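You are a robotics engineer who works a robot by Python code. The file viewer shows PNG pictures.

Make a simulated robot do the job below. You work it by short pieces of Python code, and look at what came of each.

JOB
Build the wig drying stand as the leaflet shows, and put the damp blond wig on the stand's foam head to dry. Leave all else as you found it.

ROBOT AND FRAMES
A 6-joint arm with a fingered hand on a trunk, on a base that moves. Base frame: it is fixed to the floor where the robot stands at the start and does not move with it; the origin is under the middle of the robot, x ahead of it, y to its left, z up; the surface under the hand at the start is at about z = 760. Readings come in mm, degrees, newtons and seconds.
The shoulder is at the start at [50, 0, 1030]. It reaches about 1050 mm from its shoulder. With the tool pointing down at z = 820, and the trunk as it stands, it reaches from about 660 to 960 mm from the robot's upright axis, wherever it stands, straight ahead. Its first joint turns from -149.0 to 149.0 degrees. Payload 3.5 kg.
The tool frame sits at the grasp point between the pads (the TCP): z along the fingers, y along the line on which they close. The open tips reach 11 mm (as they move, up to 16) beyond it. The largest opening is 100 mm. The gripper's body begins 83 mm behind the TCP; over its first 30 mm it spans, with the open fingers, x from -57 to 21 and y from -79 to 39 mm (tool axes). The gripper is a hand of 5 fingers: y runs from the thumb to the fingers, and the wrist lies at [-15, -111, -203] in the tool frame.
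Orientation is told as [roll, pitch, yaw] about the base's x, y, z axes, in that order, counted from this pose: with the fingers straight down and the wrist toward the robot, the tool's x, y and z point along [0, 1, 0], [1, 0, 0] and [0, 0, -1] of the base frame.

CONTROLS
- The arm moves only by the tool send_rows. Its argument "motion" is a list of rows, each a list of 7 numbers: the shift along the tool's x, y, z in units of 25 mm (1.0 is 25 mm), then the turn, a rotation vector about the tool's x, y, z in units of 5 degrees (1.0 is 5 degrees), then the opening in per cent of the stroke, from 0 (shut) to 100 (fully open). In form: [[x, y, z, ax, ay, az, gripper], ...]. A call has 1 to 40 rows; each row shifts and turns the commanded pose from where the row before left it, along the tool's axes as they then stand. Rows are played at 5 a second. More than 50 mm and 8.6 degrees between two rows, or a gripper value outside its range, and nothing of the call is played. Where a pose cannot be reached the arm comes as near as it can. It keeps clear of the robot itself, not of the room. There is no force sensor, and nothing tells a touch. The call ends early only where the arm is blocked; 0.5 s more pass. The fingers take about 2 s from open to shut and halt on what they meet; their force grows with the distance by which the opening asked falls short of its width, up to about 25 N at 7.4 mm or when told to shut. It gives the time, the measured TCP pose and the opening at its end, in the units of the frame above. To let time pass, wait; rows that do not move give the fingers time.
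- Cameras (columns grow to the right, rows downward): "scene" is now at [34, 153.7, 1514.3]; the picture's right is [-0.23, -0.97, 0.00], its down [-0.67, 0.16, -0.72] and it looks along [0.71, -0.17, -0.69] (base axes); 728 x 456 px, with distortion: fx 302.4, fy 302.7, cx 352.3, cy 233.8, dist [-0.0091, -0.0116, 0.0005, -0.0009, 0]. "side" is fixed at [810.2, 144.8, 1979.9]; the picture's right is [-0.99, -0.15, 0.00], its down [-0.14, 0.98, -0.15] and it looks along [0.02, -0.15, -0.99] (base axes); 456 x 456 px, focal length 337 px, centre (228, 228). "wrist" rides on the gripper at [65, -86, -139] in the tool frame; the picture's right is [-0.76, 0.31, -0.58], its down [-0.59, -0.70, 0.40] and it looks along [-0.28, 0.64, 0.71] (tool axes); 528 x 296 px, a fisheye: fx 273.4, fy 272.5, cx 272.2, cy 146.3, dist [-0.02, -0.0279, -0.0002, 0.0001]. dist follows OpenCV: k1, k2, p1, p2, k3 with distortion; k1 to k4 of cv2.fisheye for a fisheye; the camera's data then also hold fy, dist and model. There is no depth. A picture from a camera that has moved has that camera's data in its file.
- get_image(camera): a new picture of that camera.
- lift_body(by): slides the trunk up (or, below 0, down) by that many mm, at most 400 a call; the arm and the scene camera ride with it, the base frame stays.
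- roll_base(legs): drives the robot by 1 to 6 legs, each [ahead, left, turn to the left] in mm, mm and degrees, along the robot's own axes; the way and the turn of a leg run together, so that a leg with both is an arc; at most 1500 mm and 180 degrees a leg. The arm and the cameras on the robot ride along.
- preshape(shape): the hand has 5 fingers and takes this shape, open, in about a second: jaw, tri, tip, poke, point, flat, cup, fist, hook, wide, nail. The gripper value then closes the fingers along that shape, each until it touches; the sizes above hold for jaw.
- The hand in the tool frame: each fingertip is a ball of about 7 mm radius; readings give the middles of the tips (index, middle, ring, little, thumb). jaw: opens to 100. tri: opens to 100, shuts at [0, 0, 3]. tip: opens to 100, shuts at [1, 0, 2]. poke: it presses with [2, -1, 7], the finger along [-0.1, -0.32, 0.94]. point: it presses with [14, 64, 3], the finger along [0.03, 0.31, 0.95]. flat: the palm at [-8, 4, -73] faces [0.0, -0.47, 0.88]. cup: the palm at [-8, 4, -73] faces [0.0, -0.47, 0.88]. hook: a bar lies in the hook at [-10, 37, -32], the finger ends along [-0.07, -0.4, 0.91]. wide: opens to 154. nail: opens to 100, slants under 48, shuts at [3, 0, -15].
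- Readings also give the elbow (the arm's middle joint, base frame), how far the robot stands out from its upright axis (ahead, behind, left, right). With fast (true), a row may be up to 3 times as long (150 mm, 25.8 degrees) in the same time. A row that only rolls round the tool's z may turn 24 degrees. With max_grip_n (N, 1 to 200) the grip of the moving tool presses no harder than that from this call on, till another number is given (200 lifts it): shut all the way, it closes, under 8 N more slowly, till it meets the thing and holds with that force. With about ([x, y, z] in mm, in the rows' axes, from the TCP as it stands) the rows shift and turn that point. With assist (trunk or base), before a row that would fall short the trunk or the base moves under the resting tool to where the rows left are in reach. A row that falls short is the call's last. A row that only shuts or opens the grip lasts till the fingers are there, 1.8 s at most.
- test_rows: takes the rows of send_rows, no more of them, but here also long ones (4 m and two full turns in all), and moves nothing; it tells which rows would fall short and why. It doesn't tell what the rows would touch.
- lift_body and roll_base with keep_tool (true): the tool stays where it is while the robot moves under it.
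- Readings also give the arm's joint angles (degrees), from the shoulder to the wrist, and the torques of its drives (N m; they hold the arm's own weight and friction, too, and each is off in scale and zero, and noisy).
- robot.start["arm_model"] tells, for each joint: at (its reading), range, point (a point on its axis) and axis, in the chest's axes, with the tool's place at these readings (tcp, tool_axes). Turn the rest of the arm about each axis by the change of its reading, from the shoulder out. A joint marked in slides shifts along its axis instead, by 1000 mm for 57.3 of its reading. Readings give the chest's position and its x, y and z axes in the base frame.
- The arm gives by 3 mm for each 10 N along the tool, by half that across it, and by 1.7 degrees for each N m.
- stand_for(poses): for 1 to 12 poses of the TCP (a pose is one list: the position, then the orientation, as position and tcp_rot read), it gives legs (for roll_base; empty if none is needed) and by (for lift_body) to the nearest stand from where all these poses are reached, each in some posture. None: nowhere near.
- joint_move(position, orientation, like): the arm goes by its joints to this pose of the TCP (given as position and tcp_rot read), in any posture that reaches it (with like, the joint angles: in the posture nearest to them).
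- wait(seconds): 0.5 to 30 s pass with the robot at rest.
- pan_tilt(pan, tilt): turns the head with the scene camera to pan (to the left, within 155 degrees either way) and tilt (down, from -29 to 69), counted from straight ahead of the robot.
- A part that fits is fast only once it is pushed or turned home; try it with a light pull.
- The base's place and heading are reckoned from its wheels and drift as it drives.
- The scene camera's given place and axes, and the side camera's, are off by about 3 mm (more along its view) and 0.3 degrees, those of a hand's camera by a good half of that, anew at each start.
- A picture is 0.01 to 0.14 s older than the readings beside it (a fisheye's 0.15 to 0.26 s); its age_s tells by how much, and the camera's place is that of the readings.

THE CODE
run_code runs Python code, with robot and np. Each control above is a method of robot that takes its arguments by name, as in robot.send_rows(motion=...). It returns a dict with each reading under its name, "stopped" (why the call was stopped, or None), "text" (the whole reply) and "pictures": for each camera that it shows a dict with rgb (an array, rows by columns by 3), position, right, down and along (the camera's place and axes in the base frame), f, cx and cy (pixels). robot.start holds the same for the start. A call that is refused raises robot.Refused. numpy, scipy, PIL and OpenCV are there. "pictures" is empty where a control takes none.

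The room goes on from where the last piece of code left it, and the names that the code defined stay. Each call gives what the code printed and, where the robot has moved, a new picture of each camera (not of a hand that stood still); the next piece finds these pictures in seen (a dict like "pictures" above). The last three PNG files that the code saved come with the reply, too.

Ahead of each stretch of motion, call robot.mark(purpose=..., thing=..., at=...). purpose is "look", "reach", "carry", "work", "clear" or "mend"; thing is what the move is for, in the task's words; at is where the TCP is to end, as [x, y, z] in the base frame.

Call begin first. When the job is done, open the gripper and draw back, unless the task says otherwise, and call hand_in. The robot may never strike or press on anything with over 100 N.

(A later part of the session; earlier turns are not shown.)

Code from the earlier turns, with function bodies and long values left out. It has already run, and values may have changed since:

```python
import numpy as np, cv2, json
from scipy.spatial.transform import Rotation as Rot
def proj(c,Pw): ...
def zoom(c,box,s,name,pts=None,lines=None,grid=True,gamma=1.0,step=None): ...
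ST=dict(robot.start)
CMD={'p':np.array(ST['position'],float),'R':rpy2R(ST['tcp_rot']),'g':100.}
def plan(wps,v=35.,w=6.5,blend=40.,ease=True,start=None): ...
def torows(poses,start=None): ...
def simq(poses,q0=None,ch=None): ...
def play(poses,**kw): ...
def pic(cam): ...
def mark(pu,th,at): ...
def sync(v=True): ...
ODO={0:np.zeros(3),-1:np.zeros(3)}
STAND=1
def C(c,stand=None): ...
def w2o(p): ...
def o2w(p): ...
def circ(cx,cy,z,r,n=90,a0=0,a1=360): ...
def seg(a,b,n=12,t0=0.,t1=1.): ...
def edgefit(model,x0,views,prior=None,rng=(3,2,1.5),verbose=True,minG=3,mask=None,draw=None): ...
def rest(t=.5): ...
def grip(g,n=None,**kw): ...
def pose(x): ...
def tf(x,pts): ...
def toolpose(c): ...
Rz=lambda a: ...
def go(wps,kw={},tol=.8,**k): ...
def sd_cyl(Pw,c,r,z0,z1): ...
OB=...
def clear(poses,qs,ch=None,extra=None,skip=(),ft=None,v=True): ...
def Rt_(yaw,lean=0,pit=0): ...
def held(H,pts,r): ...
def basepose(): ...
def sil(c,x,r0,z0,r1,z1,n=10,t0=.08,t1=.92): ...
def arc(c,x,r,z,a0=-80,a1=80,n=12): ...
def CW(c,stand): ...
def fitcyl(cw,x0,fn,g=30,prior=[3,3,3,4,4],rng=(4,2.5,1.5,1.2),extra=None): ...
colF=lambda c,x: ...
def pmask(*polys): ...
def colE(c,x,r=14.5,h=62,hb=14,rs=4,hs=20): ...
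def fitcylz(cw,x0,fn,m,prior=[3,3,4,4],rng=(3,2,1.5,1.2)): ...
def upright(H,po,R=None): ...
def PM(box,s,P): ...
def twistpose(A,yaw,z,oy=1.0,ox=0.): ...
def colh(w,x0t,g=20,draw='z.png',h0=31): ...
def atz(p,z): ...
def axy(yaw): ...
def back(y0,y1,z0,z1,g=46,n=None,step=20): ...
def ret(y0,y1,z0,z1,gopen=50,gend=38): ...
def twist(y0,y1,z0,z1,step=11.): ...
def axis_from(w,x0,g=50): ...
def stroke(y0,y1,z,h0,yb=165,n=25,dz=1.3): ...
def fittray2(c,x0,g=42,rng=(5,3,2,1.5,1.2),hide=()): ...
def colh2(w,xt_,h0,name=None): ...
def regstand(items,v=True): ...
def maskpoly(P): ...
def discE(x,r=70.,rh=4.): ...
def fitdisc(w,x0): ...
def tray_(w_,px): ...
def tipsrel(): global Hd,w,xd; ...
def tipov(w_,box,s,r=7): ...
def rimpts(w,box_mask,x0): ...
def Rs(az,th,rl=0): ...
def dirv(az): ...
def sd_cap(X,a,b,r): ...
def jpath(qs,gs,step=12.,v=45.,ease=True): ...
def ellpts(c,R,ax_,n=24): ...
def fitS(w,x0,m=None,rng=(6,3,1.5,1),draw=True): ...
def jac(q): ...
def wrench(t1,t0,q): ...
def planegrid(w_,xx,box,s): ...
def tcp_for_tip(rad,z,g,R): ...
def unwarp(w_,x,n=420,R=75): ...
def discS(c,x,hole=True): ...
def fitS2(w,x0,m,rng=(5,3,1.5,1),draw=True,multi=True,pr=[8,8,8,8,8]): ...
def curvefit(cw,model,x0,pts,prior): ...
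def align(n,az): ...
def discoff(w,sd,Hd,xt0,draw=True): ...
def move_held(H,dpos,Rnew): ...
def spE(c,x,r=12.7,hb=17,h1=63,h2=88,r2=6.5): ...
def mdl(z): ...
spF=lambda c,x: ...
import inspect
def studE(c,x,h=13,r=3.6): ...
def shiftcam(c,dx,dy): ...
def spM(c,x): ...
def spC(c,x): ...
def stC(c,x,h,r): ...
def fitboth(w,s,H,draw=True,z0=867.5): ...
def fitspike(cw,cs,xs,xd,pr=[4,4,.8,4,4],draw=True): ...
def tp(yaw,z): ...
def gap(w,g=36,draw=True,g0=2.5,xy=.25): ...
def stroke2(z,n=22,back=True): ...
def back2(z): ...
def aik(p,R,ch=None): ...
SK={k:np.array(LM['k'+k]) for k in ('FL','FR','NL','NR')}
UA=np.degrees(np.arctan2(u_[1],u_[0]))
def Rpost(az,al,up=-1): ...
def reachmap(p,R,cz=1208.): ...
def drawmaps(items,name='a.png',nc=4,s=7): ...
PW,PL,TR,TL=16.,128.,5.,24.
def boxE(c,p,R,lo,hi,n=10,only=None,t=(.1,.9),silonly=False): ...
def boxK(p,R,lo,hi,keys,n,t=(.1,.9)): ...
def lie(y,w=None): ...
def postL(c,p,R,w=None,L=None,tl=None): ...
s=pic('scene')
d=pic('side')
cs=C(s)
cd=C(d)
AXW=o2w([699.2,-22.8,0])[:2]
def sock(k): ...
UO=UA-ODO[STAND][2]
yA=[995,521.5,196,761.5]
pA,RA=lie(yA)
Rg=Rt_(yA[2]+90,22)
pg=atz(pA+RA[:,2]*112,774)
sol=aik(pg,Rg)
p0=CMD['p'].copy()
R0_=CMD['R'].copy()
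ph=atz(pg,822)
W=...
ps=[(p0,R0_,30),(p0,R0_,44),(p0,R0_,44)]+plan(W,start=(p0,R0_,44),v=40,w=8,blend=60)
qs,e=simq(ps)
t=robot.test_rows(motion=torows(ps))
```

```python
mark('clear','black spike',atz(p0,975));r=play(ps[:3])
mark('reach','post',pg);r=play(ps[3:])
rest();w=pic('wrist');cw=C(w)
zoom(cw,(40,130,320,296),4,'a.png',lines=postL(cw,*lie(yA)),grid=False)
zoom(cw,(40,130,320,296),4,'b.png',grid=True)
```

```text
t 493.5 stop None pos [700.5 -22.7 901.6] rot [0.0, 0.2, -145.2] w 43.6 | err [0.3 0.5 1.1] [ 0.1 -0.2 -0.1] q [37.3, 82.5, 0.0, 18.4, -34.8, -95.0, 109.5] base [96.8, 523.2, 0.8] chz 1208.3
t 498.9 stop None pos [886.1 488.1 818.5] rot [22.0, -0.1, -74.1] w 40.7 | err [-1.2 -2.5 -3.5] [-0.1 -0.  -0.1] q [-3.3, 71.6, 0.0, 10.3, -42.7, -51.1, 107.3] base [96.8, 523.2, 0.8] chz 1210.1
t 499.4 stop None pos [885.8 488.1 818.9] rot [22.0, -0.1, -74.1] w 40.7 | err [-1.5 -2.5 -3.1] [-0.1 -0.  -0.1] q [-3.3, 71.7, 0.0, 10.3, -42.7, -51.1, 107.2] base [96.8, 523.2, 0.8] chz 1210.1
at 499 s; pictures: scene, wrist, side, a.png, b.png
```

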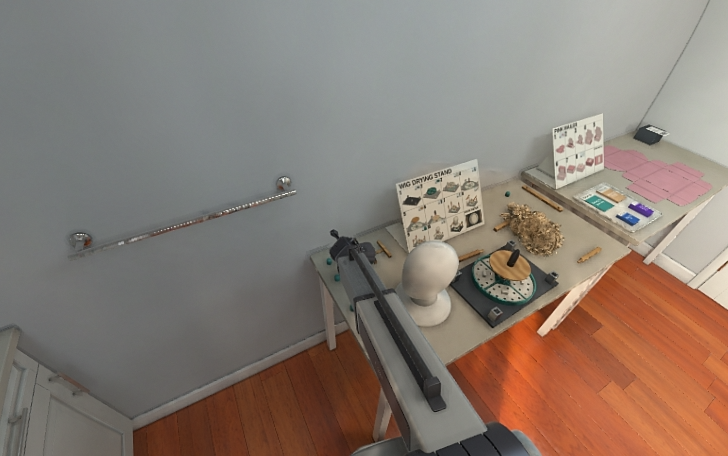

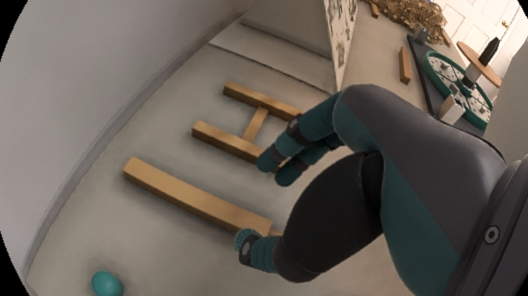

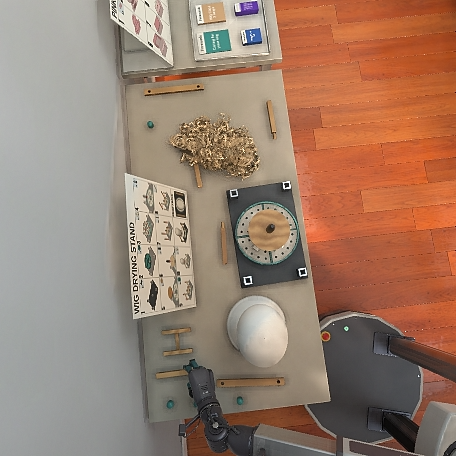

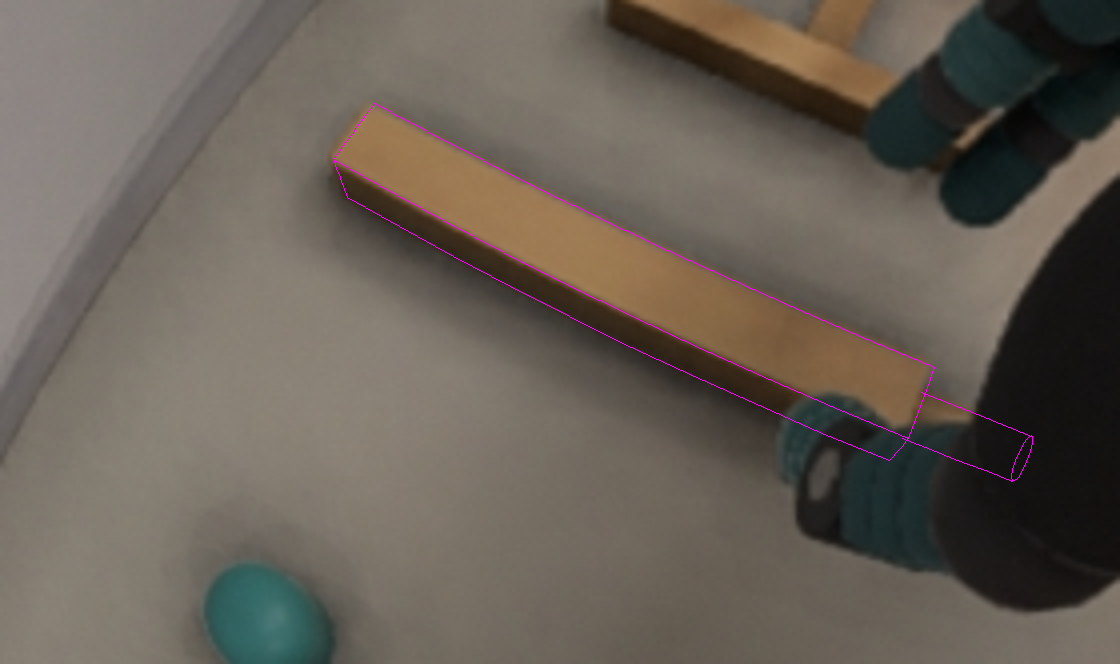

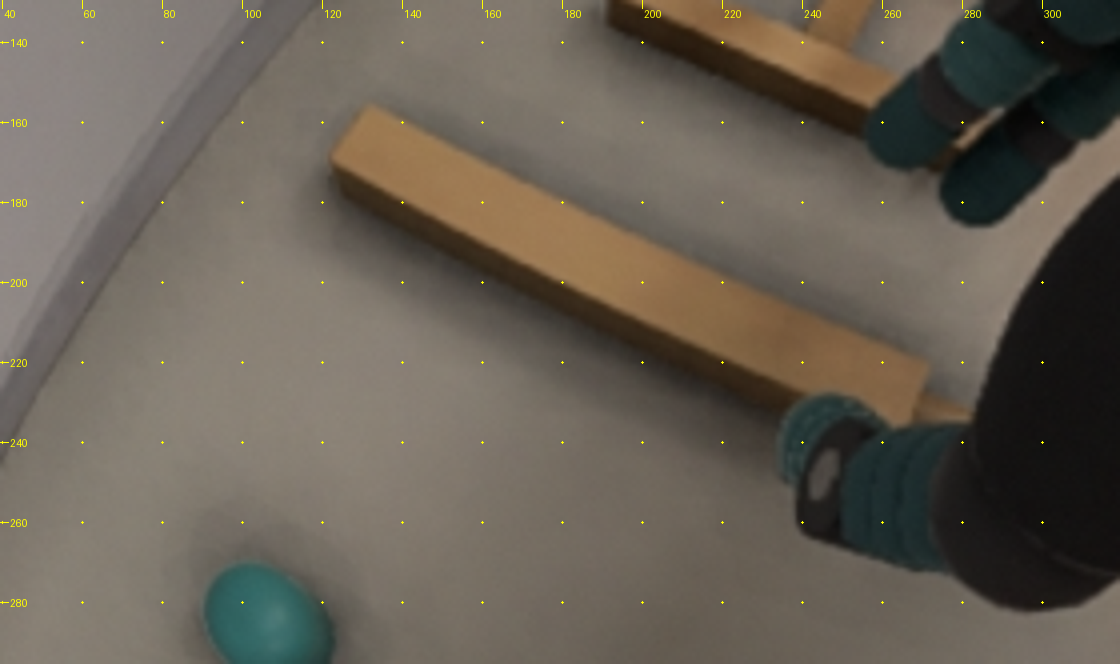

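```python
sync()
def fitlie(cw,y0,mask,prior=[5,5,3,.7,1,4],rng=(4,2.5,1.5,1.2)):
    p,R=lie(y0);keys=[k for k,e in boxE(cw,p,R,[-8,-8,0],[8,8,PL])]
    def M(y):
        p,R=lie(y[:4],y[4]);return [[(e,0) for e in boxK(p,R,[-y[4]/2,-y[4]/2,0],[y[4]/2,y[4]/2,y[5]],keys,[5,5,30],(.12,.88))]]
    return edgefit(M,[*y0,PW,PL],[cw],prior=prior,rng=rng,mask=[mask])
m=maskpoly([(230,232),(240,225),(256,226),(266,234),(282,232),(286,190),(400,190),(400,296),(230,296)])
y=fitlie(cw,yA,m)
print(toolpose(w)[0],ST['position'])
zoom(cw,(110,145,290,250),6,'a.png',lines=postL(cw,*lie(y[:4],y[4]),y[4],y[5]),grid=False)
```

```text
cmd [887.  490.4 821.4] [ 21.9  -0.  -74. ] shift [-0.3 -0.2 -0.6] meas-cmd [-1.2 -2.3 -2.5] [-0.1 -0.1 -0.1]
fit [995.6, 522.36, 196.43, 761.5, 16.01, 127.84] sd [0.43, 0.19, 0.07, 0.69, 0.08, 0.47] n 92 med px 0.10
[885.6 489.5 818.5] [885.8, 488.1, 818.9]
at 499 s; pictures: scene, wrist, side, a.png
```

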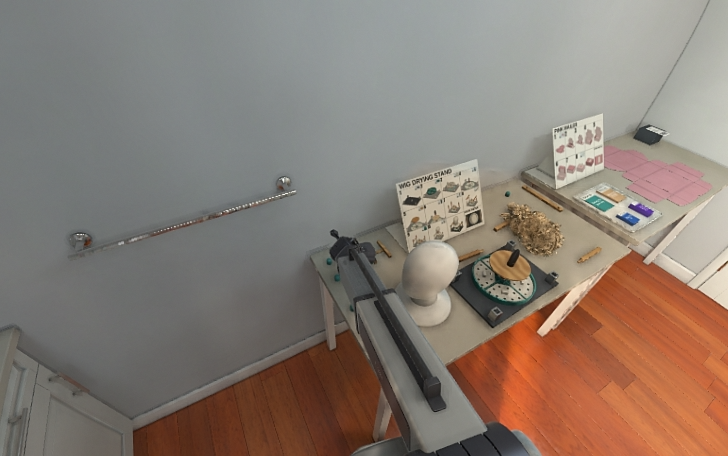

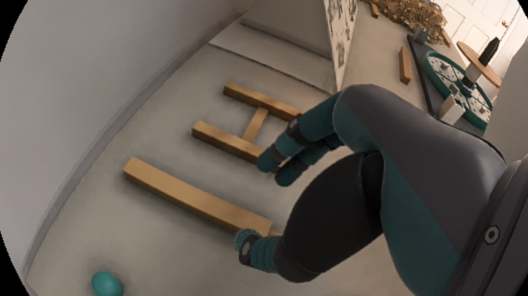

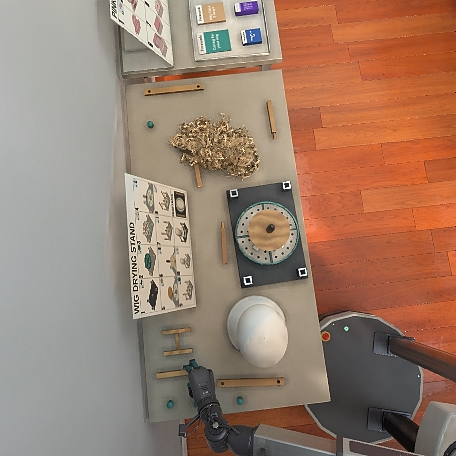

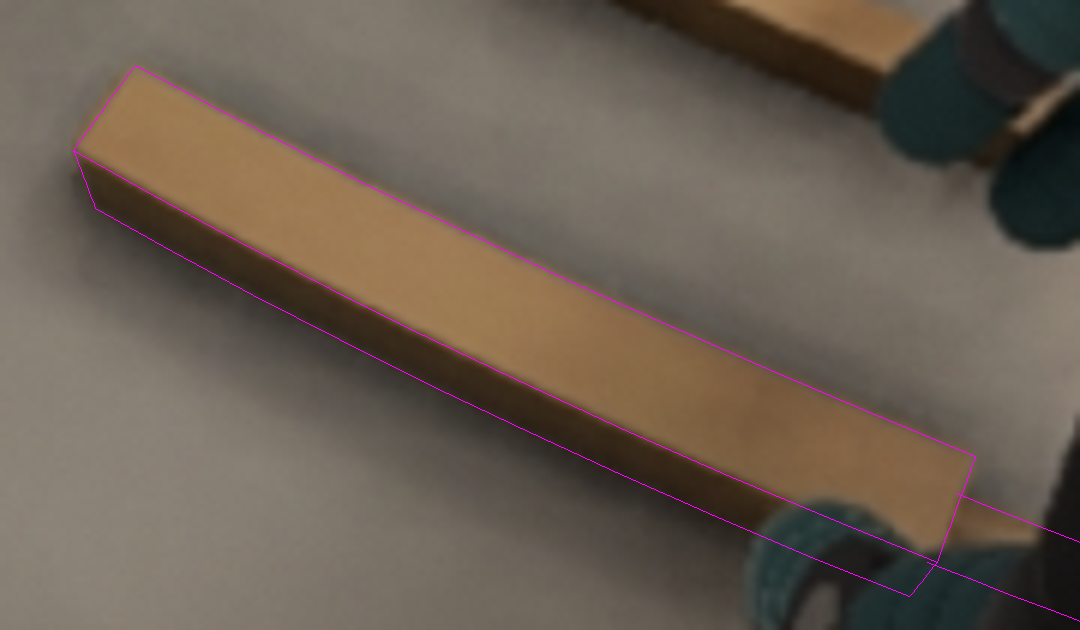

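```python
yA=list(y[:4]);pA,RA=lie(yA);Rg=Rt_(yA[2]+90,22);pg=atz(pA+RA[:,2]*111,775.5)+[.5,.8,0]
r=go([(pg,Rg,34)],v=14)
print(ST['fingertips'])
grip(0,14)
rest();w=pic('wrist');cw=C(w);print(ST['fingertips'])
zoom(cw,(40,90,320,260),4,'a.png',lines=postL(cw,*lie(yA)),grid=True)
```

```text
t 500.8 stop None pos [889.7 490.  776.8] rot [22.0, -0.1, -73.6] w 34.0 | err [ 0.1 -1.8  1.3] [-0.1 -0.  -0. ] q [-3.4, 68.3, 0.0, 11.2, -44.7, -48.5, 109.9] base [96.8, 523.2, 0.8] chz 1210.1
[[9.1, 23.9, 3.8], [-9.4, 23.4, 3.7], [-22.3, -17.0, -40.8], [-33.7, -15.8, -47.4], [0.4, -25.6, 2.4]]
t 502.5 stop None pos [889.5 490.  777.3] rot [22.1, -0.1, -73.6] w 12.2 | err [-0.1 -1.8  1.8] [-0.1 -0.1 -0. ] q [-3.4, 68.3, 0.0, 11.2, -44.7, -48.4, 109.9] base [96.8, 523.2, 0.8] chz 1210.1
tips [[7.8, 11.7, 3.0], [-9.0, 12.6, 3.7], [-23.1, -17.9, -47.1], [-30.7, -17.1, -55.6], [1.0, -14.5, 2.3]]
t 503.0 stop None pos [890.8 490.1 777.9] rot [22.1, -0.1, -73.6] w 11.8 | err [ 1.2 -1.7  2.4] [-0.1 -0.1 -0. ] q [-3.4, 68.3, 0.0, 11.2, -44.7, -48.4, 110.0] base [96.8, 523.2, 0.8] chz 1210.1
[[7.8, 11.7, 3.0], [-9.0, 12.6, 3.7], [-23.5, -20.5, -51.5], [-30.7, -17.1, -61.0], [0.8, -13.9, 1.8]]
at 503 s; pictures: scene, wrist, side, a.png
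```

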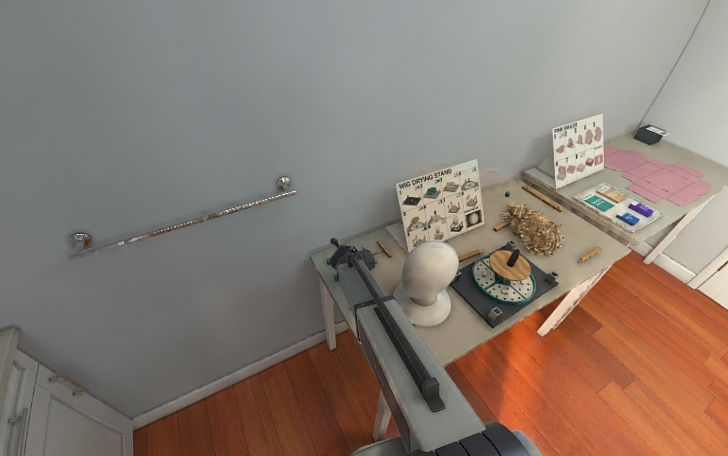

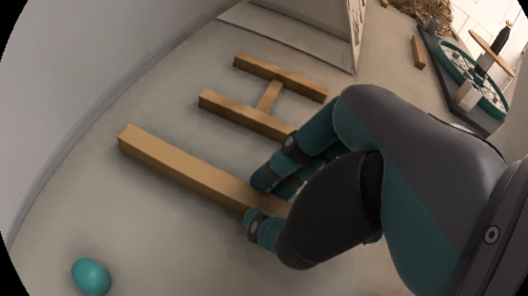

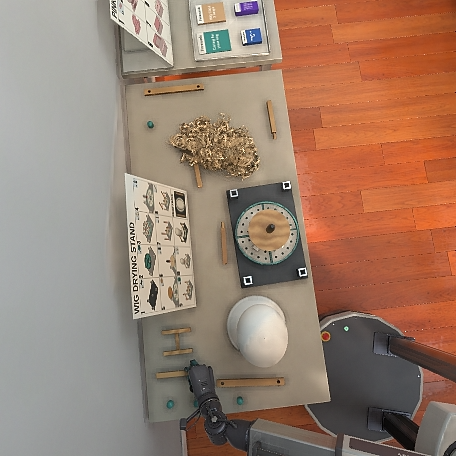

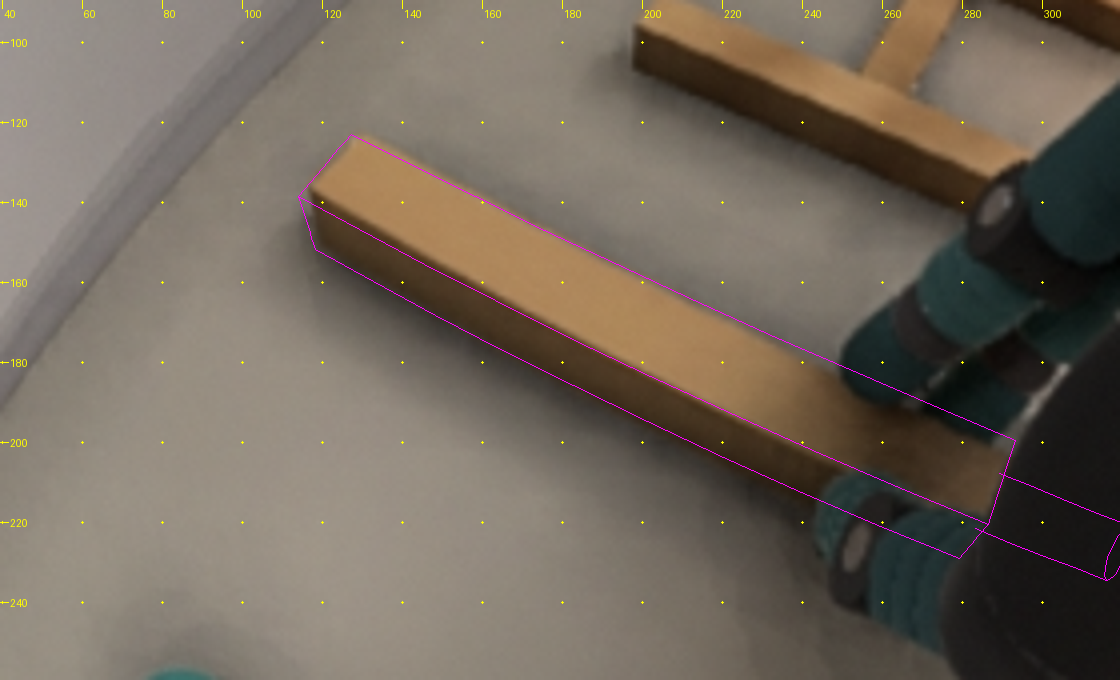

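```python
print(toolpose(w)[0])
p=CMD['p'].copy()
r=play([(p,Rg,22),(p+[0,0,-1.5],Rg,22),(p+[0,0,-3.5],Rg,22)])
grip(0,14)
rest();w=pic('wrist');cw=C(w);print(ST['fingertips'],toolpose(w)[0])
m=maskpoly([(244,180),(262,160),(330,100),(400,190),(400,296),(236,296),(240,210),(250,203),(282,212),(284,202),(250,194)])
y=fitlie(cw,yA,m,prior=[5,5,3,2,.01,.01])
zoom(cw,(40,90,320,260),4,'a.png',lines=postL(cw,*lie(y[:4])),grid=True)
```

```text
[888.8 489.9 775.6]
t 504.9 stop None pos [889.9 491.1 774.8] rot [22.0, -0.3, -73.7] w 21.7 | err [ 0.3 -0.7  2.8] [-0.3 -0.1 -0.1] q [-3.5, 68.1, 0.0, 11.3, -45.0, -48.5, 110.3] base [96.8, 523.2, 0.8] chz 1208.7
t 506.0 stop None pos [890.2 490.8 774.8] rot [21.9, -0.4, -73.7] w 16.0 | err [ 0.6 -1.   2.8] [-0.4 -0.  -0.1] q [-3.5, 68.1, 0.0, 11.3, -45.1, -48.5, 110.3] base [96.8, 523.2, 0.8] chz 1208.6
tips [[9.4, 14.1, 3.1], [-8.3, 13.5, 3.3], [-23.3, -16.8, -42.9], [-32.1, -16.8, -50.9], [0.2, -11.7, 2.4]]
t 506.5 stop None pos [890.  490.7 775. ] rot [22.2, -0.3, -73.5] w 12.4 | err [ 0.4 -1.1  3. ] [-0.2 -0.3  0.1] q [-3.5, 68.1, 0.0, 11.3, -45.2, -48.4, 110.3] base [96.8, 523.2, 0.8] chz 1208.7
[[9.1, 14.3, 3.7], [-7.6, 13.1, 3.8], [-22.5, -19.1, -49.7], [-31.0, -18.2, -58.4], [0.2, -11.7, 2.4]] [888.9 490.  775.1]
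fit [993.54, 525.04, 198.11, 762.69, 16.0, 128.0] sd [0.49, 0.21, 0.1, 0.57, 0.01, 0.01] n 83 med px 0.28
at 506 s; pictures: scene, wrist, side, a.png
```

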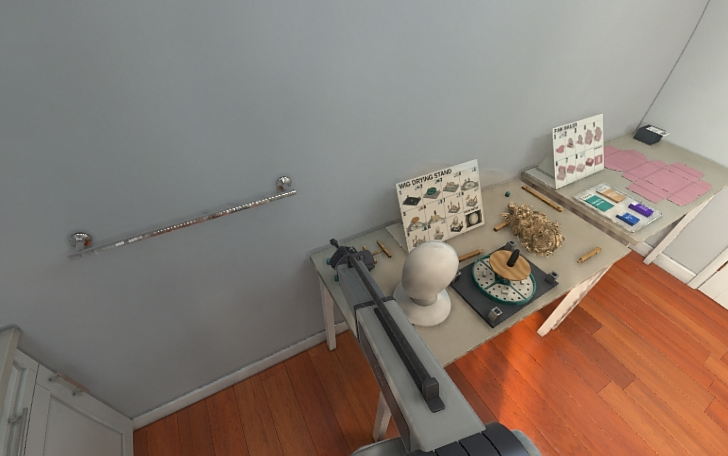

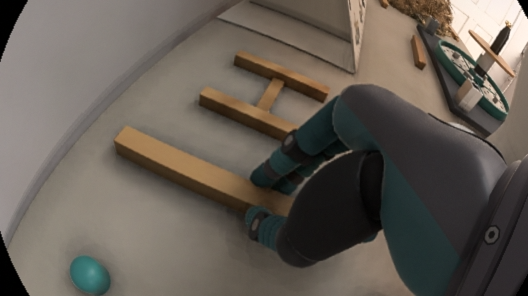

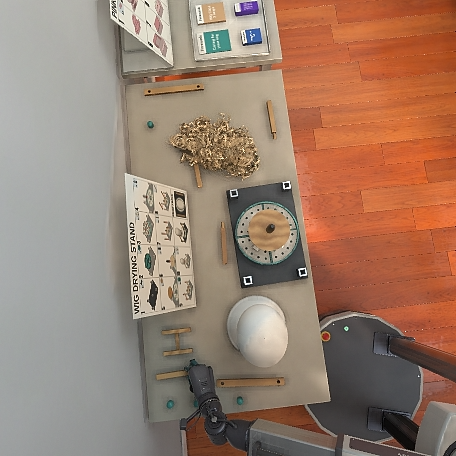

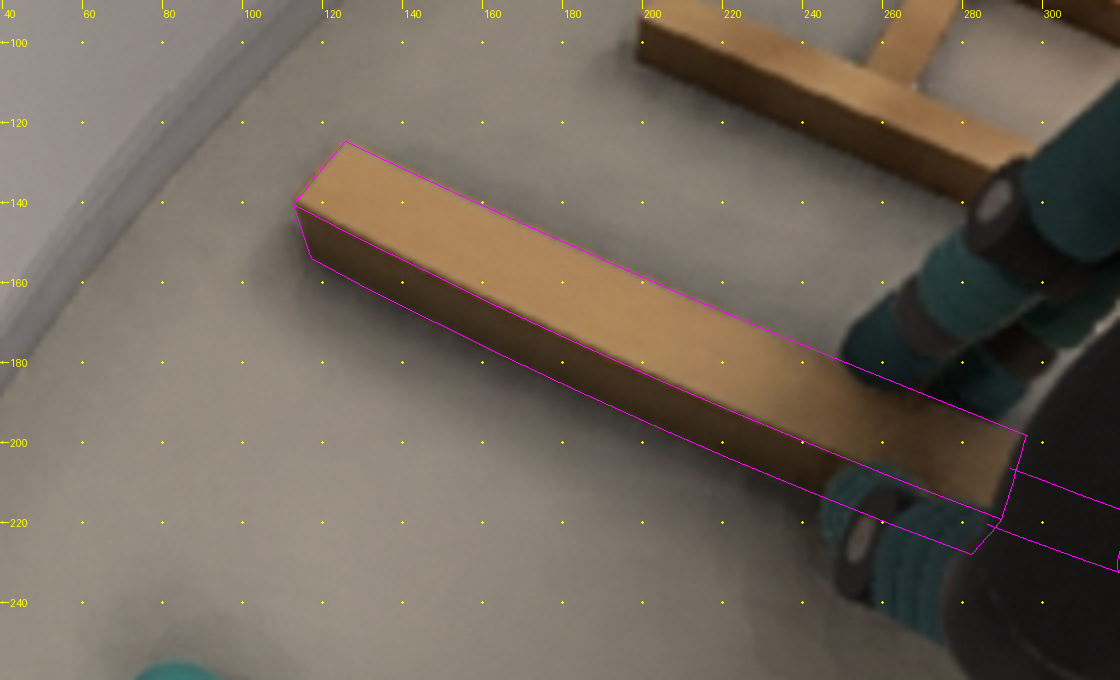

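```python
OB.pop('postA',None)
def hold(w,p,R): pt,Rt=toolpose(w);return Rt.T@(p-pt),Rt.T@R
H=hold(w,*lie(y[:4]));print(H[0],H[1].round(3))
exP=lambda H:held(H,[[0,0,z_] for z_ in (6,25,50,75,100,125,146)],11)
def upright(H,az):
    """tool orientation that stands the post upright, its faces along az (post x = toward the hand)"""
    Rp=np.array([-dirv(az),np.cross([0,0,1.],-dirv(az)),[0,0,1.]]).T;return Rp@H[1].T
Rb=upright(H,UO);kF=sock('FL');pb=atz(kF,817+28)-Rb@H[0];print(pb,Rb.round(2),Rpost(UO,22).round(2))
qb=aik(pb,Rb)[0][0];pa=atz(CMD['p'],860);qa=aik(pa,Rg)[1][0];q0=aik(CMD['p'],CMD['R'])[1][0];print(q0,qa,qb)
qa1=aik(atz(CMD['p'],800),Rg)[1][0]
Q=[q0,qa1,qa,[4,87,0,9,-48,-42,88],[24,92,0,11,-80,20,45],[46,85,0,14,-108,88,3],qb]
ps,qs=jpath(Q,[0]*len(Q),step=11,v=50)
print(len(ps));b=clear(ps,qs,extra=exP(H))
for (p,R,g),q in zip(ps,qs):print(p.round(0),(p+R@H[0]).round(0),q.round(0))
t=robot.test_rows(motion=torows(ps));print(t['text'][:400])
```

```text
[100.6  -3.9  45.5] [[ 0.4 -0.  -0.9]
 [ 0.  -1.   0. ]
 [-0.9 -0.  -0.4]]
[736.7 154.8 955.4] [[-0.4 -0.3  0.9]
 [-0.1  0.9  0.3]
 [-0.9  0.  -0.4]] [[-0.4 -0.3  0.9]
 [-0.1  0.9  0.3]
 [-0.9  0.  -0.4]]
[ -3.6  67.9   0.   11.4 -44.9 -48.4 110.5] [ -3.6  75.1   0.    9.8 -41.  -53.6 104.2] [  50.5   76.6    0.    13.8 -110.6  102.6   -3.3]
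26
clear {'wall': (29, 6, 36), 'table': (5, 0, 37), 'head': (44, 25, 16), 'sockets': (21, 25, 38), 'trestle': (40, 0, 17)}
[889. 492. 781.] [994. 527. 777.] [ -4.  69.   0.  11. -44. -49. 110.]
[889. 492. 808.] [994. 527. 804.] [ -4.  71.   0.  11. -43. -51. 108.]
[889. 492. 859.] [994. 527. 854.] [ -4.  75.   0.  10. -41. -54. 104.]
[904. 485. 904.] [1007.  525.  902.] [ -3.  78.   0.   9. -41. -53. 101.]
[920. 466. 950.] [1022.  510.  953.] [ -1.  82.   0.   9. -43. -51.  97.]
[934. 439. 995.] [1033.  487. 1000.] [  1.  84.   0.   9. -45. -48.  94.]
[ 945.  410. 1031.] [1041.  463. 1037.] [  3.  86.   0.   9. -47. -44.  90.]
[ 952.  384. 1057.] [1046.  442. 1060.] [  5.  88.   0.   9. -49. -40.  86.]
[ 962.  359. 1084.] [1051.  424. 1082.] [  7.  88.   0.   9. -52. -35.  81.]
[ 972.  335. 1113.] [1057.  406. 1104.] [  9.  89.   0.   9. -56. -28.  76.]
[ 982.  313. 1141.] [1060.  389. 1123.] [ 12.  90.   0.  10. -60. -21.  71.]
[ 991.  293. 1168.] [1061.  372. 1137.] [ 14.  91.   0.  10. -64. -12.  66.]
[ 996.  276. 1190.] [1059.  355. 1145.] [ 17.  91.   0.  10. -69.  -3.  60.]
[ 998.  261. 1206.] [1054.  335. 1147.] [ 20.  92.   0.  10. -73.   6.  54.]
[ 996.  247. 1216.] [1045.  314. 1142.] [ 22.  92.   0.  11. -78.  15.  48.]
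[ 991.  232. 1217.] [1033.  288. 1132.] [ 25.  92.   0.  11. -82.  24.  43.]
[ 981.  215. 1209.] [1017.  258. 1113.] [ 28.  92.   0.  12. -86.  34.  36.]
[ 966.  197. 1190.] [ 994.  223. 1086.] [ 32.  91.   0.  12. -91.  45.  29.]
[ 943.  178. 1162.] [ 965.  189. 1054.] [ 36.  90.   0.  13. -96.  56.  22.]
[ 913.  161. 1129.] [ 930.  160. 1020.] [  39.   89.    0.   13. -101.   67.   15.]
[ 877.  147. 1096.] [891. 138. 987.] [  42.   87.    0.   14. -105.   77.    9.]
[ 841.  139. 1066.] [853. 128. 957.] [  45.   86.    0.   14. -107.   85.    4.]
[ 808.  138. 1039.] [819. 127. 930.] [  47.   84.    0.   14. -109.   92.    1.]
[ 775.  142. 1002.] [784. 135. 892.] [  49.   81.    0.   14. -110.   97.   -1.]
[750. 150. 971.] [756. 147. 861.] [  50.   78.    0.   14. -111.  101.   -3.]
[737. 155. 954.] [741. 156. 844.] [  50.   77.    0.   14. -111.  103.   -3.]
every row is in reach
fingertips at the last pose, as now bent (base frame): [[733.0, 169.0, 945.0], [739.0, 171.0, 960.0], [708.0, 125.0, 993.0], [703.0, 124.0, 1004.0], [742.0, 145.0, 953.0]]
at 506 s; pictures: scene, wrist, side
```

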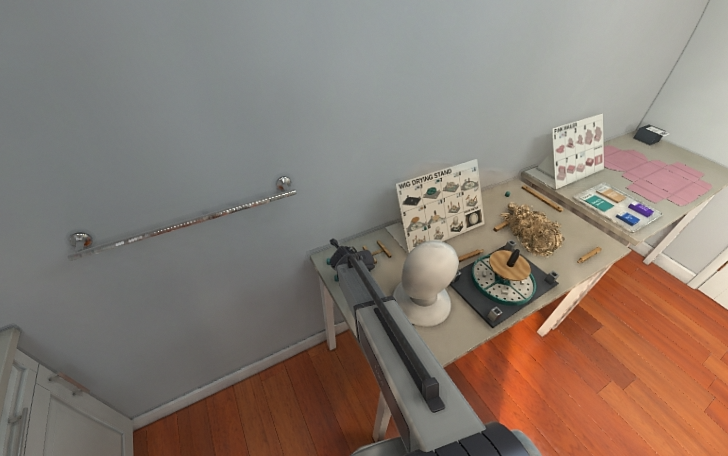

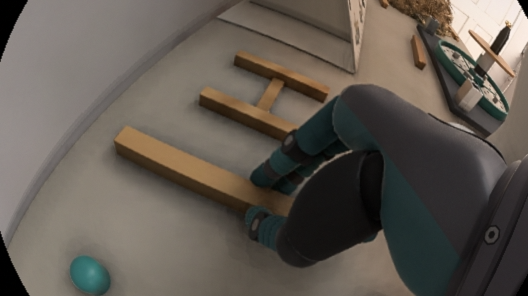

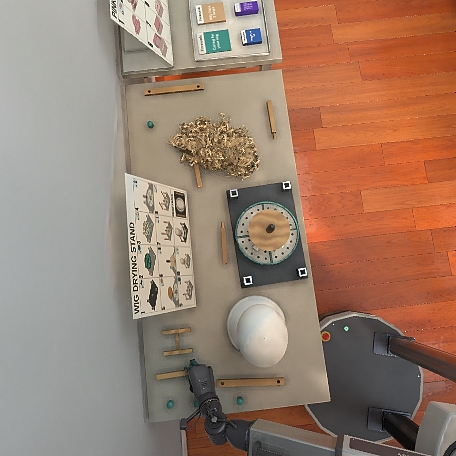

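```python
Q=[q0,qa1,qa+[0,0,0,-.7,0,0,0],[3,88,0,6,-48,-42,88],[24,93,0,7.5,-80,20,45],[46,85,0,13,-108,88,3],qb]
ps,qs=jpath(Q,[0]*len(Q),step=8,v=36)
rows=np.array(torows(ps));print(len(ps),np.linalg.norm(rows[:,:3],axis=1).max()*25,np.linalg.norm(rows[:,3:6],axis=1).max()*5)
b=clear(ps,qs,extra=exP(H));print({k:v for k,v in b.items() if k in('wall','leaflet','head')});print(qs[:,5].round(0))
t=robot.test_rows(motion=rows.tolist());print(t['text'][:60])
```

```text
34 40.1047187148038 9.934518024878965
clear {'table': (7, 0, 37), 'head': (44, 33, 16), 'sockets': (21, 33, 38), 'trestle': (40, 0, 17)}
{'leaflet': (121, 22, 36), 'wall': (57, 0, 37), 'head': (44, 33, 16)}
[-49. -50. -53. -54. -53. -51. -49. -46. -44. -41. -37. -33. -28. -22. -16. -10.  -3.   4.  10.  17.  24.  31.  39.  47.  56.  64.  71.  79.  85.  90.  94.
  98. 101. 103.]
every row is in reach
fingertips at the last pose, as now be
at 506 s; pictures: scene, wrist, side
```

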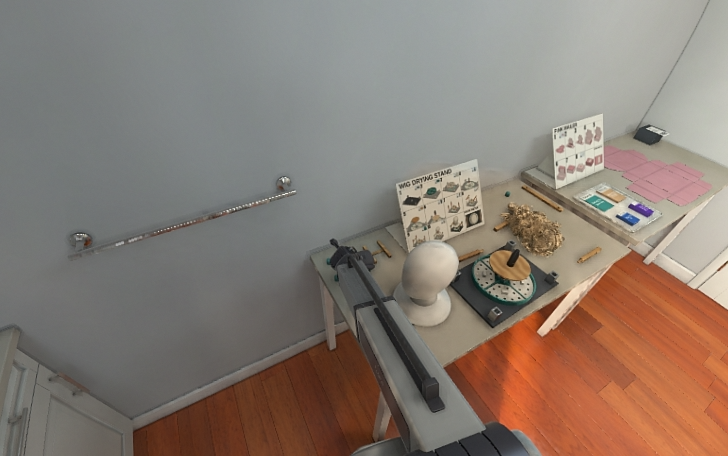

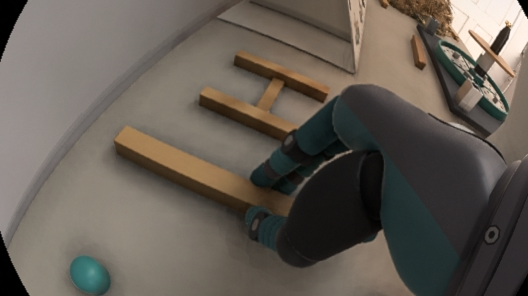

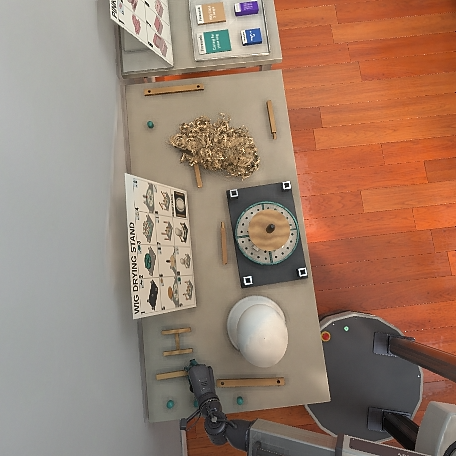

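```python
mark('carry','post',pb)
r=play(ps[:3],fast=True);w=pic('wrist');cw=C(w);print(ST['fingertips'])
pt,Rt=toolpose(w)
zoom(cw,(40,90,320,260),4,'a.png',lines=postL(cw,pt+Rt@H[0],Rt@H[1]),grid=True)
```

```text
t 507.7 stop None pos [878.1 489.4 845.1] rot [21.6, 0.1, -74.2] w 13.9 | err [-1.8 -1.6  2.2] [-0.2  0.1 -0.1] q [-3.4, 73.7, 0.0, 9.5, -41.4, -53.1, 105.1] base [96.8, 523.2, 0.8] chz 1208.2
[[7.5, 14.1, 1.7], [-8.2, 12.5, 3.9], [-22.1, -19.9, -55.4], [-31.2, -16.6, -60.8], [0.5, -12.8, 1.8]]
at 508 s; pictures: scene, wrist, side, a.png
```

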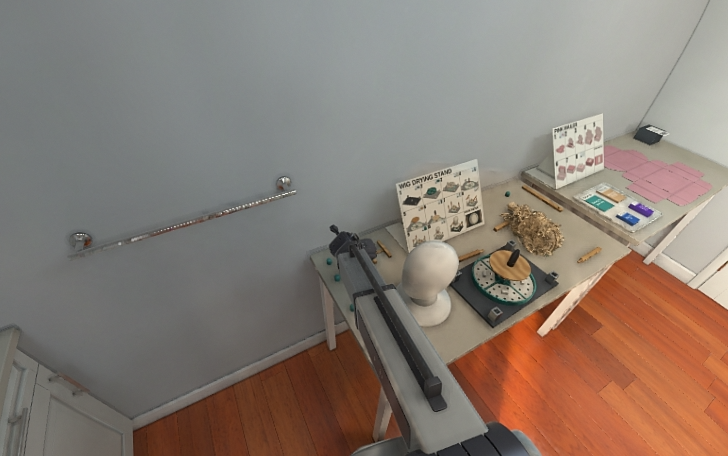

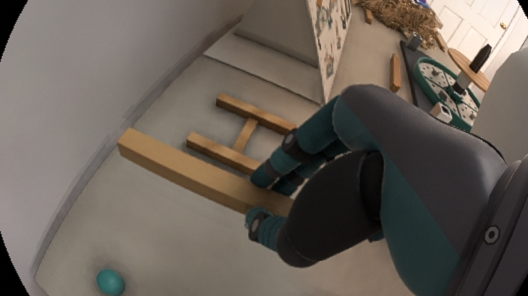

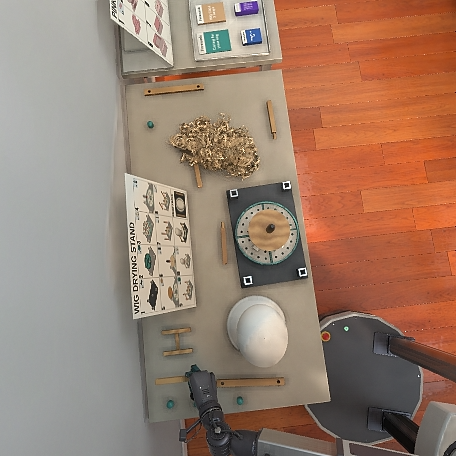

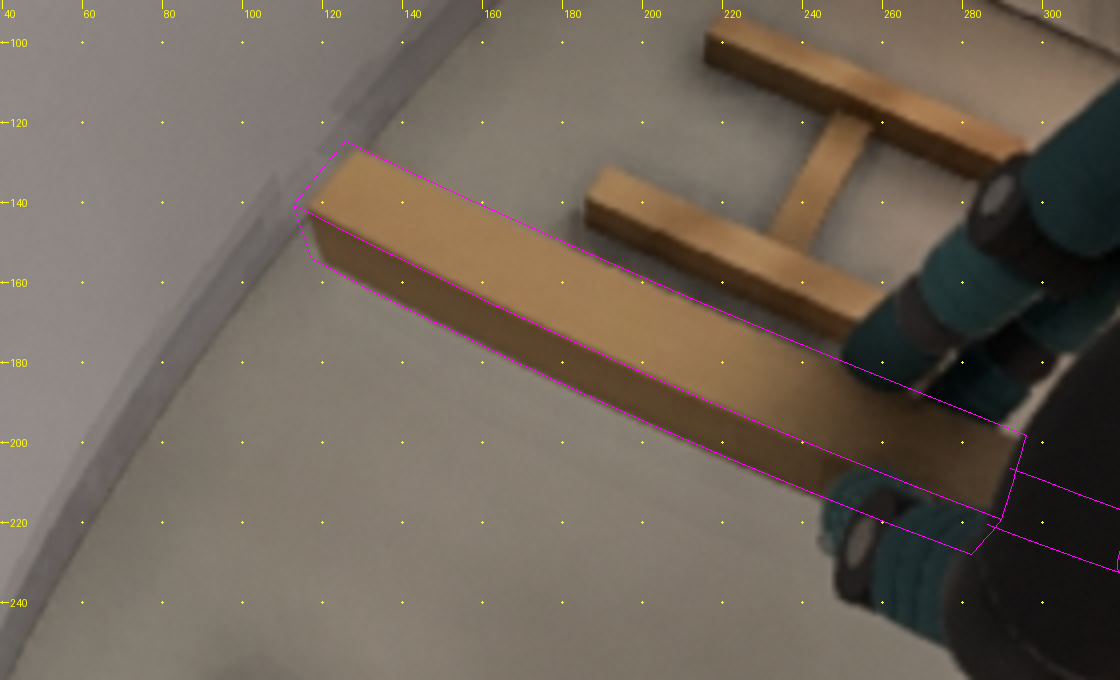

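```python
r=play(ps[3:],fast=True)
rest();w=pic('wrist');cw=C(w);s=pic('scene');cs=C(s);d=pic('side');cd=C(d);print(ST['fingertips'])
pt,Rt=toolpose(w)
def sockL(c,k,ang,wo=26,wi=17.5,h=42):
    R=Rz(ang);p=np.array(k,float)
    return [e for kk,e in boxE(c,p,R,[-wo/2,-wo/2,-h],[wo/2,wo/2,0],t=(0,1))]+[p+np.array([[-1,-1,0],[1,-1,0],[1,1,0],[-1,1,0],[-1,-1,0]])*wi/2@R.T]
zoom(cw,(30,60,310,250),4,'a.png',lines=postL(cw,pt+Rt@H[0],Rt@H[1])+sockL(cw,kF,UO),grid=False)
zoom(cw,(60,90,170,190),10,'b.png',grid=True,gamma=.7)
zoom(cs,(435,225,495,295),14,'c.png',lines=postL(cs,pt+Rt@H[0],Rt@H[1])+sockL(cs,kF,UO),grid=False,gamma=.7)
```

```text
t 515.0 stop None pos [735.6 155.6 954.8] rot [-67.8, -1.5, 108.5] w 8.0 | err [-1.   0.4  0.7] [-0.1  0.1 -0.1] q [50.4, 76.6, 0.0, 13.8, -110.8, 102.5, -3.2] base [96.8, 523.2, 0.8] chz 1208.5
t 515.5 stop None pos [735.6 155.5 954.8] rot [-67.8, -1.6, 108.6] w 8.0 | err [-1.   0.3  0.7] [-0.1  0.1  0. ] q [50.4, 76.6, 0.0, 13.8, -110.8, 102.5, -3.2] base [96.8, 523.2, 0.8] chz 1208.5
[[8.5, 11.0, 3.2], [-9.0, 11.3, 3.9], [-22.1, -19.9, -55.4], [-31.2, -16.6, -60.8], [-0.9, -11.5, 2.3]]
at 516 s; pictures: scene, wrist, side, a.png, b.png, c.png
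```

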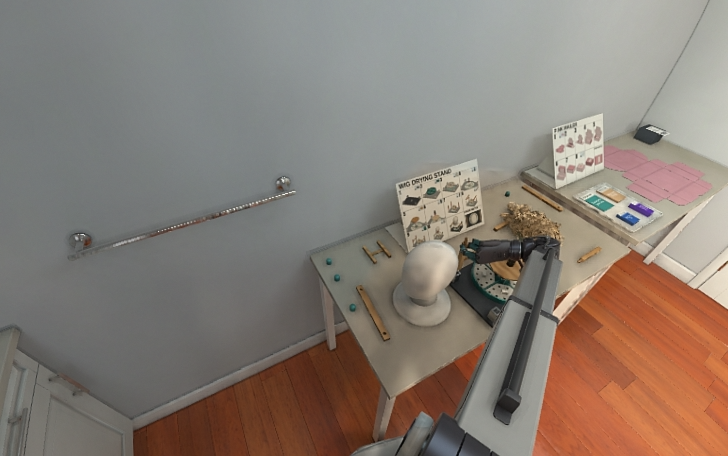

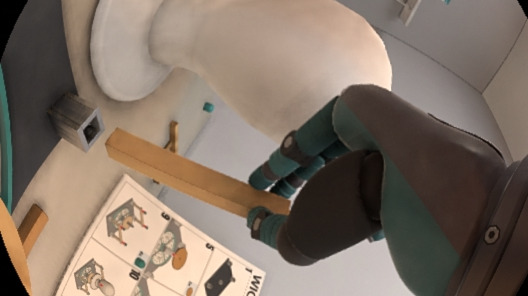

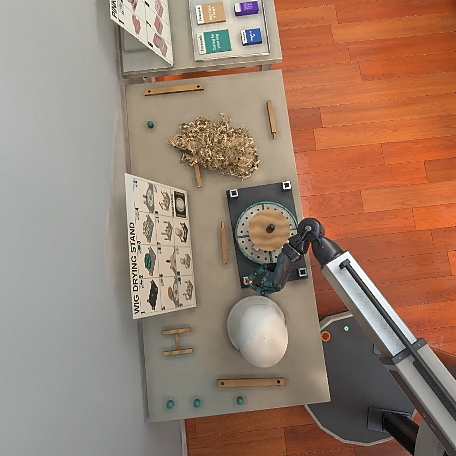

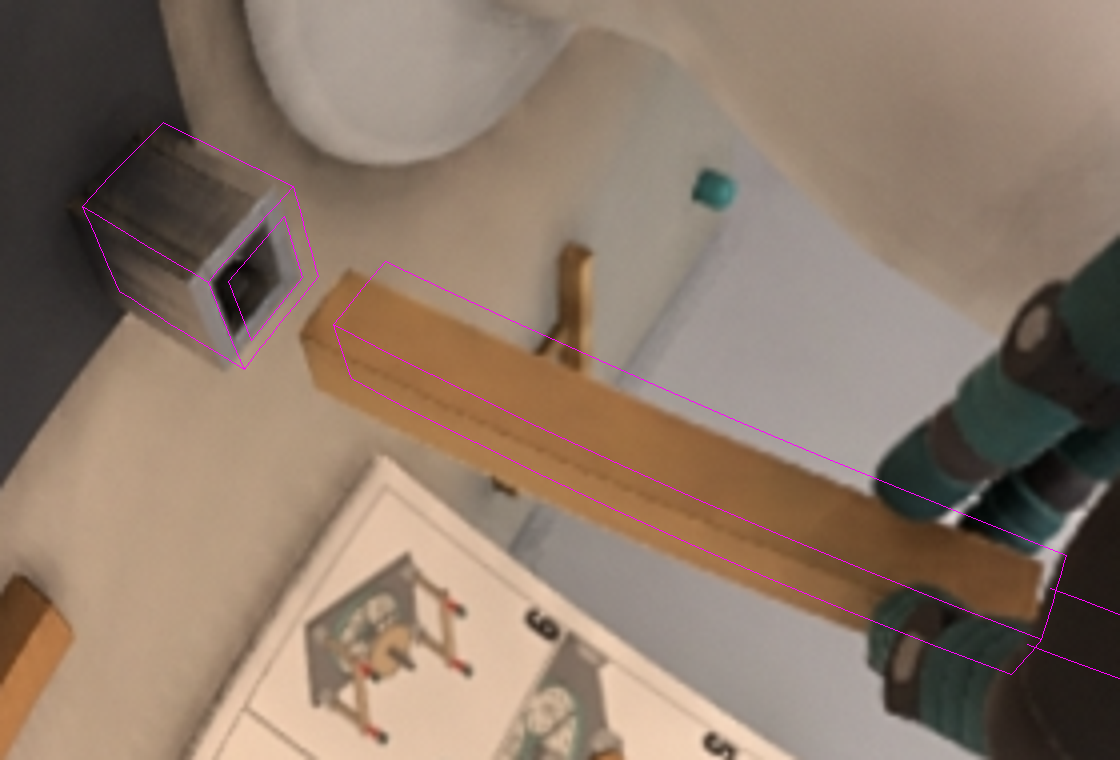

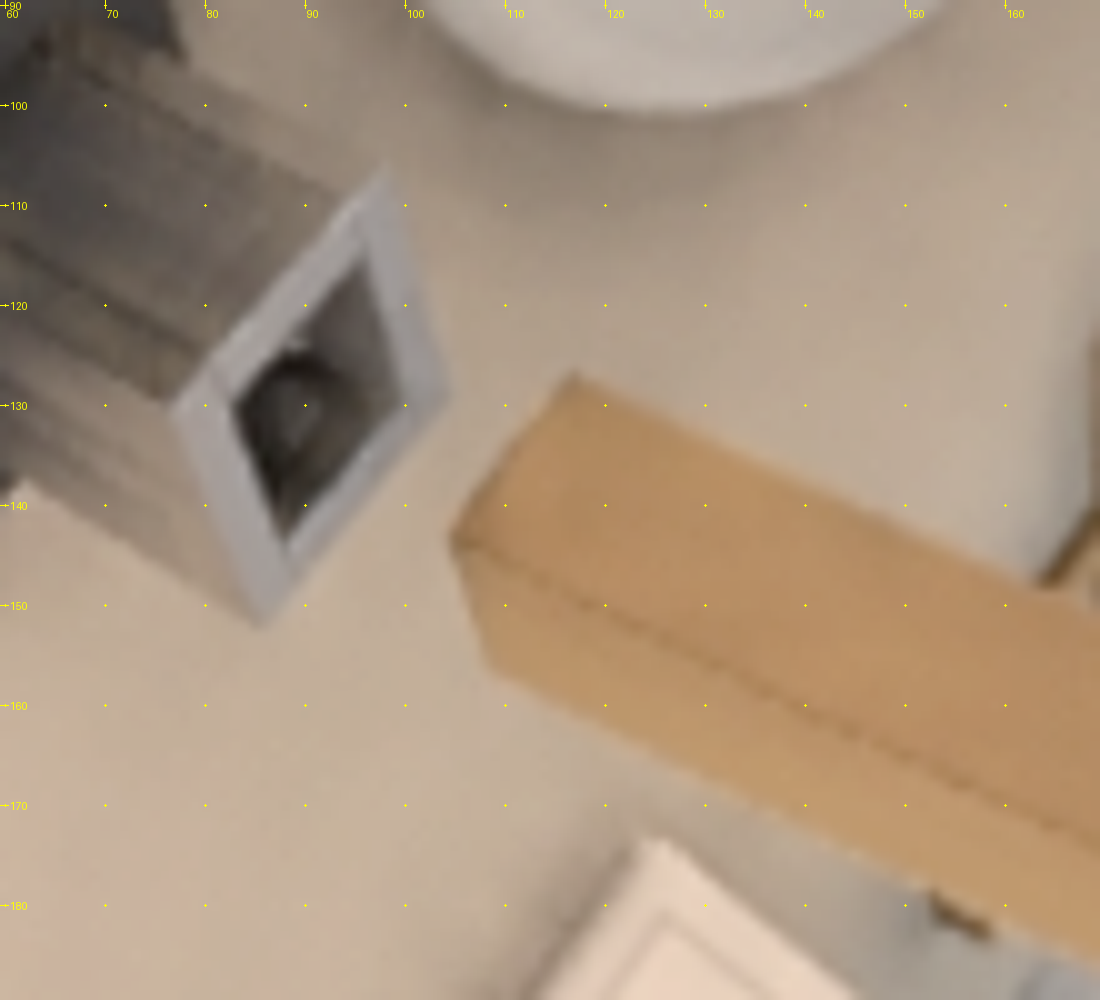

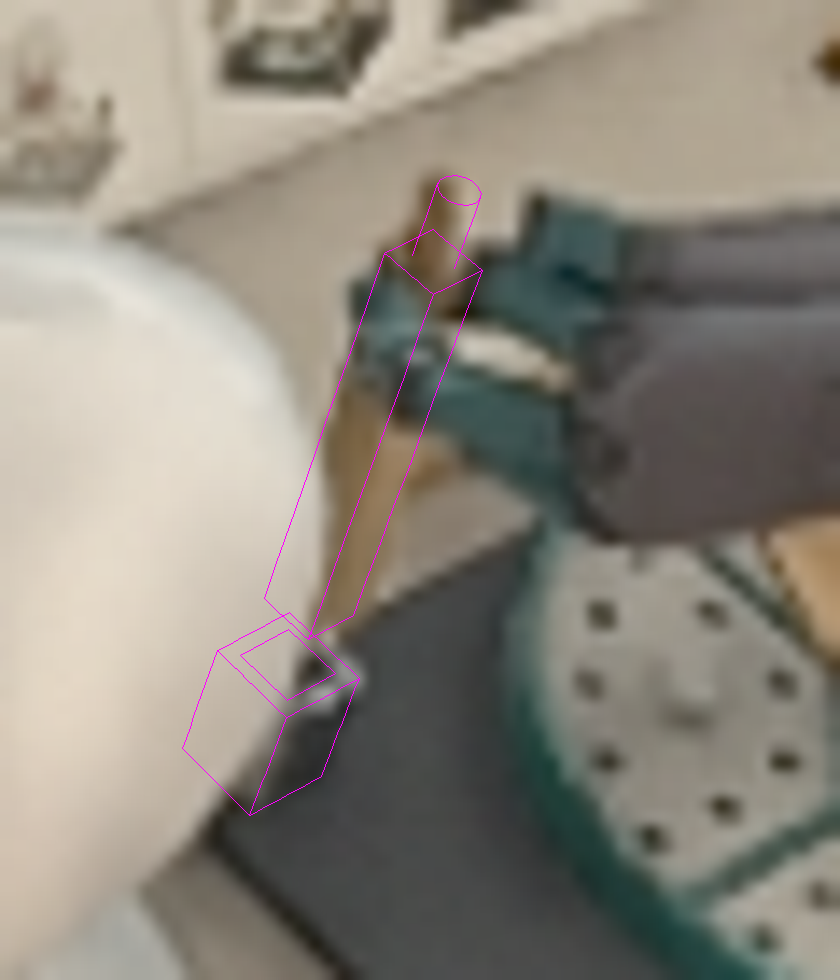

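```python
def sockE(k,ang,wo,wi,n=8):
    R=Rz(ang);p=np.array(k,float);E=[]
    for w_ in (wo,wi):
        c_=np.array([[-1,-1,0],[1,-1,0],[1,1,0],[-1,1,0],[-1,-1,0]])*w_/2@R.T+p
        E+=[seg(c_[i],c_[i+1],n,.15,.85) for i in range(4)]
    return E
ys=edgefit(lambda y:[[(e,0) for e in sockE(y[:3],y[3],y[4],y[5])]],[*(kF+[0,0,-2.5]),UO,26,16.5],[cw],prior=[4,4,4,1,1,1],rng=(3,2,1.5,1.2))
def dpose(p,R,y): 
    """small change about the grip point"""
    D=Rot.from_rotvec(np.radians(y[3:6])).as_matrix();c=p+R[:,2]*110;return c+y[:3]+D@(p-c),D@R
p0_,R0p=pt+Rt@H[0],Rt@H[1]
def fitpost(cw,p0_,R0p,mask,y0=np.zeros(6),prior=[3,3,6,4,4,8],rng=(4,3,2,1.5,1.2),others=[],om=[]):
    views=[cw]+others;keys=[[k for k,e in boxE(c,p0_,R0p,[-8,-8,0],[8,8,PL],silonly=i>0)] for i,c in enumerate(views)]
    def M(y):
        p,R=dpose(p0_,R0p,y);return [[(e,0) for e in boxK(p,R,[-8,-8,0],[8,8,PL],k,[8,8,30] if i==0 else [3,3,20],(.12,.88) )] for i,k in enumerate(keys)]
    y=edgefit(M,y0,views,prior=prior,rng=rng,mask=[mask]+om,minG=2);return dpose(p0_,R0p,y)
mP=maskpoly([(244,180),(262,160),(330,100),(400,190),(400,296),(236,296),(242,212),(252,203),(284,212),(285,203),(250,195)])
pp_,Rp_=fitpost(cw,p0_+[0,0,-5]+Rt@[0,-2,0],R0p,mP)
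print(pp_,np.degrees(Rot.from_matrix(Rp_@Rz(UO+180).T).as_rotvec()),hold(w,pp_,Rp_)[0],hold(w,pp_+Rp_[:,2]*115,Rp_)[0])
zoom(cw,(60,90,310,240),4.4,'a.png',lines=postL(cw,pp_,Rp_)+sockL(cw,ys[:3],*ys[3:]),grid=False,gamma=.7)
zoom(cd,(235,262,270,297),26,'b.png',lines=postL(cd,pp_,Rp_)+sockL(cd,ys[:3],*ys[3:]),grid=False,gamma=.7)
zoom(cs,(435,225,495,295),14,'c.png',lines=postL(cs,pp_,Rp_)+sockL(cs,ys[:3],*ys[3:]),grid=False,gamma=.7)
```

```text
fit [741.08, 152.77, 814.08, 18.01, 26.61, 16.52] sd [2.18, 2.21, 2.26, 0.47, 0.48, 0.32] n 64 med px 0.09
fit [1.19, 0.15, 0.08, -1.77, 0.44, 0.65] sd [0.66, 0.66, 0.56, 0.61, 0.63, 0.24] n 93 med px 0.09
[740.8 151.5 837.5] [-1.9  0.6  0.7] [105.2  -9.2  46.7] [-1.9 -2.9  5.3]
at 516 s; pictures: a.png, b.png, c.png
```

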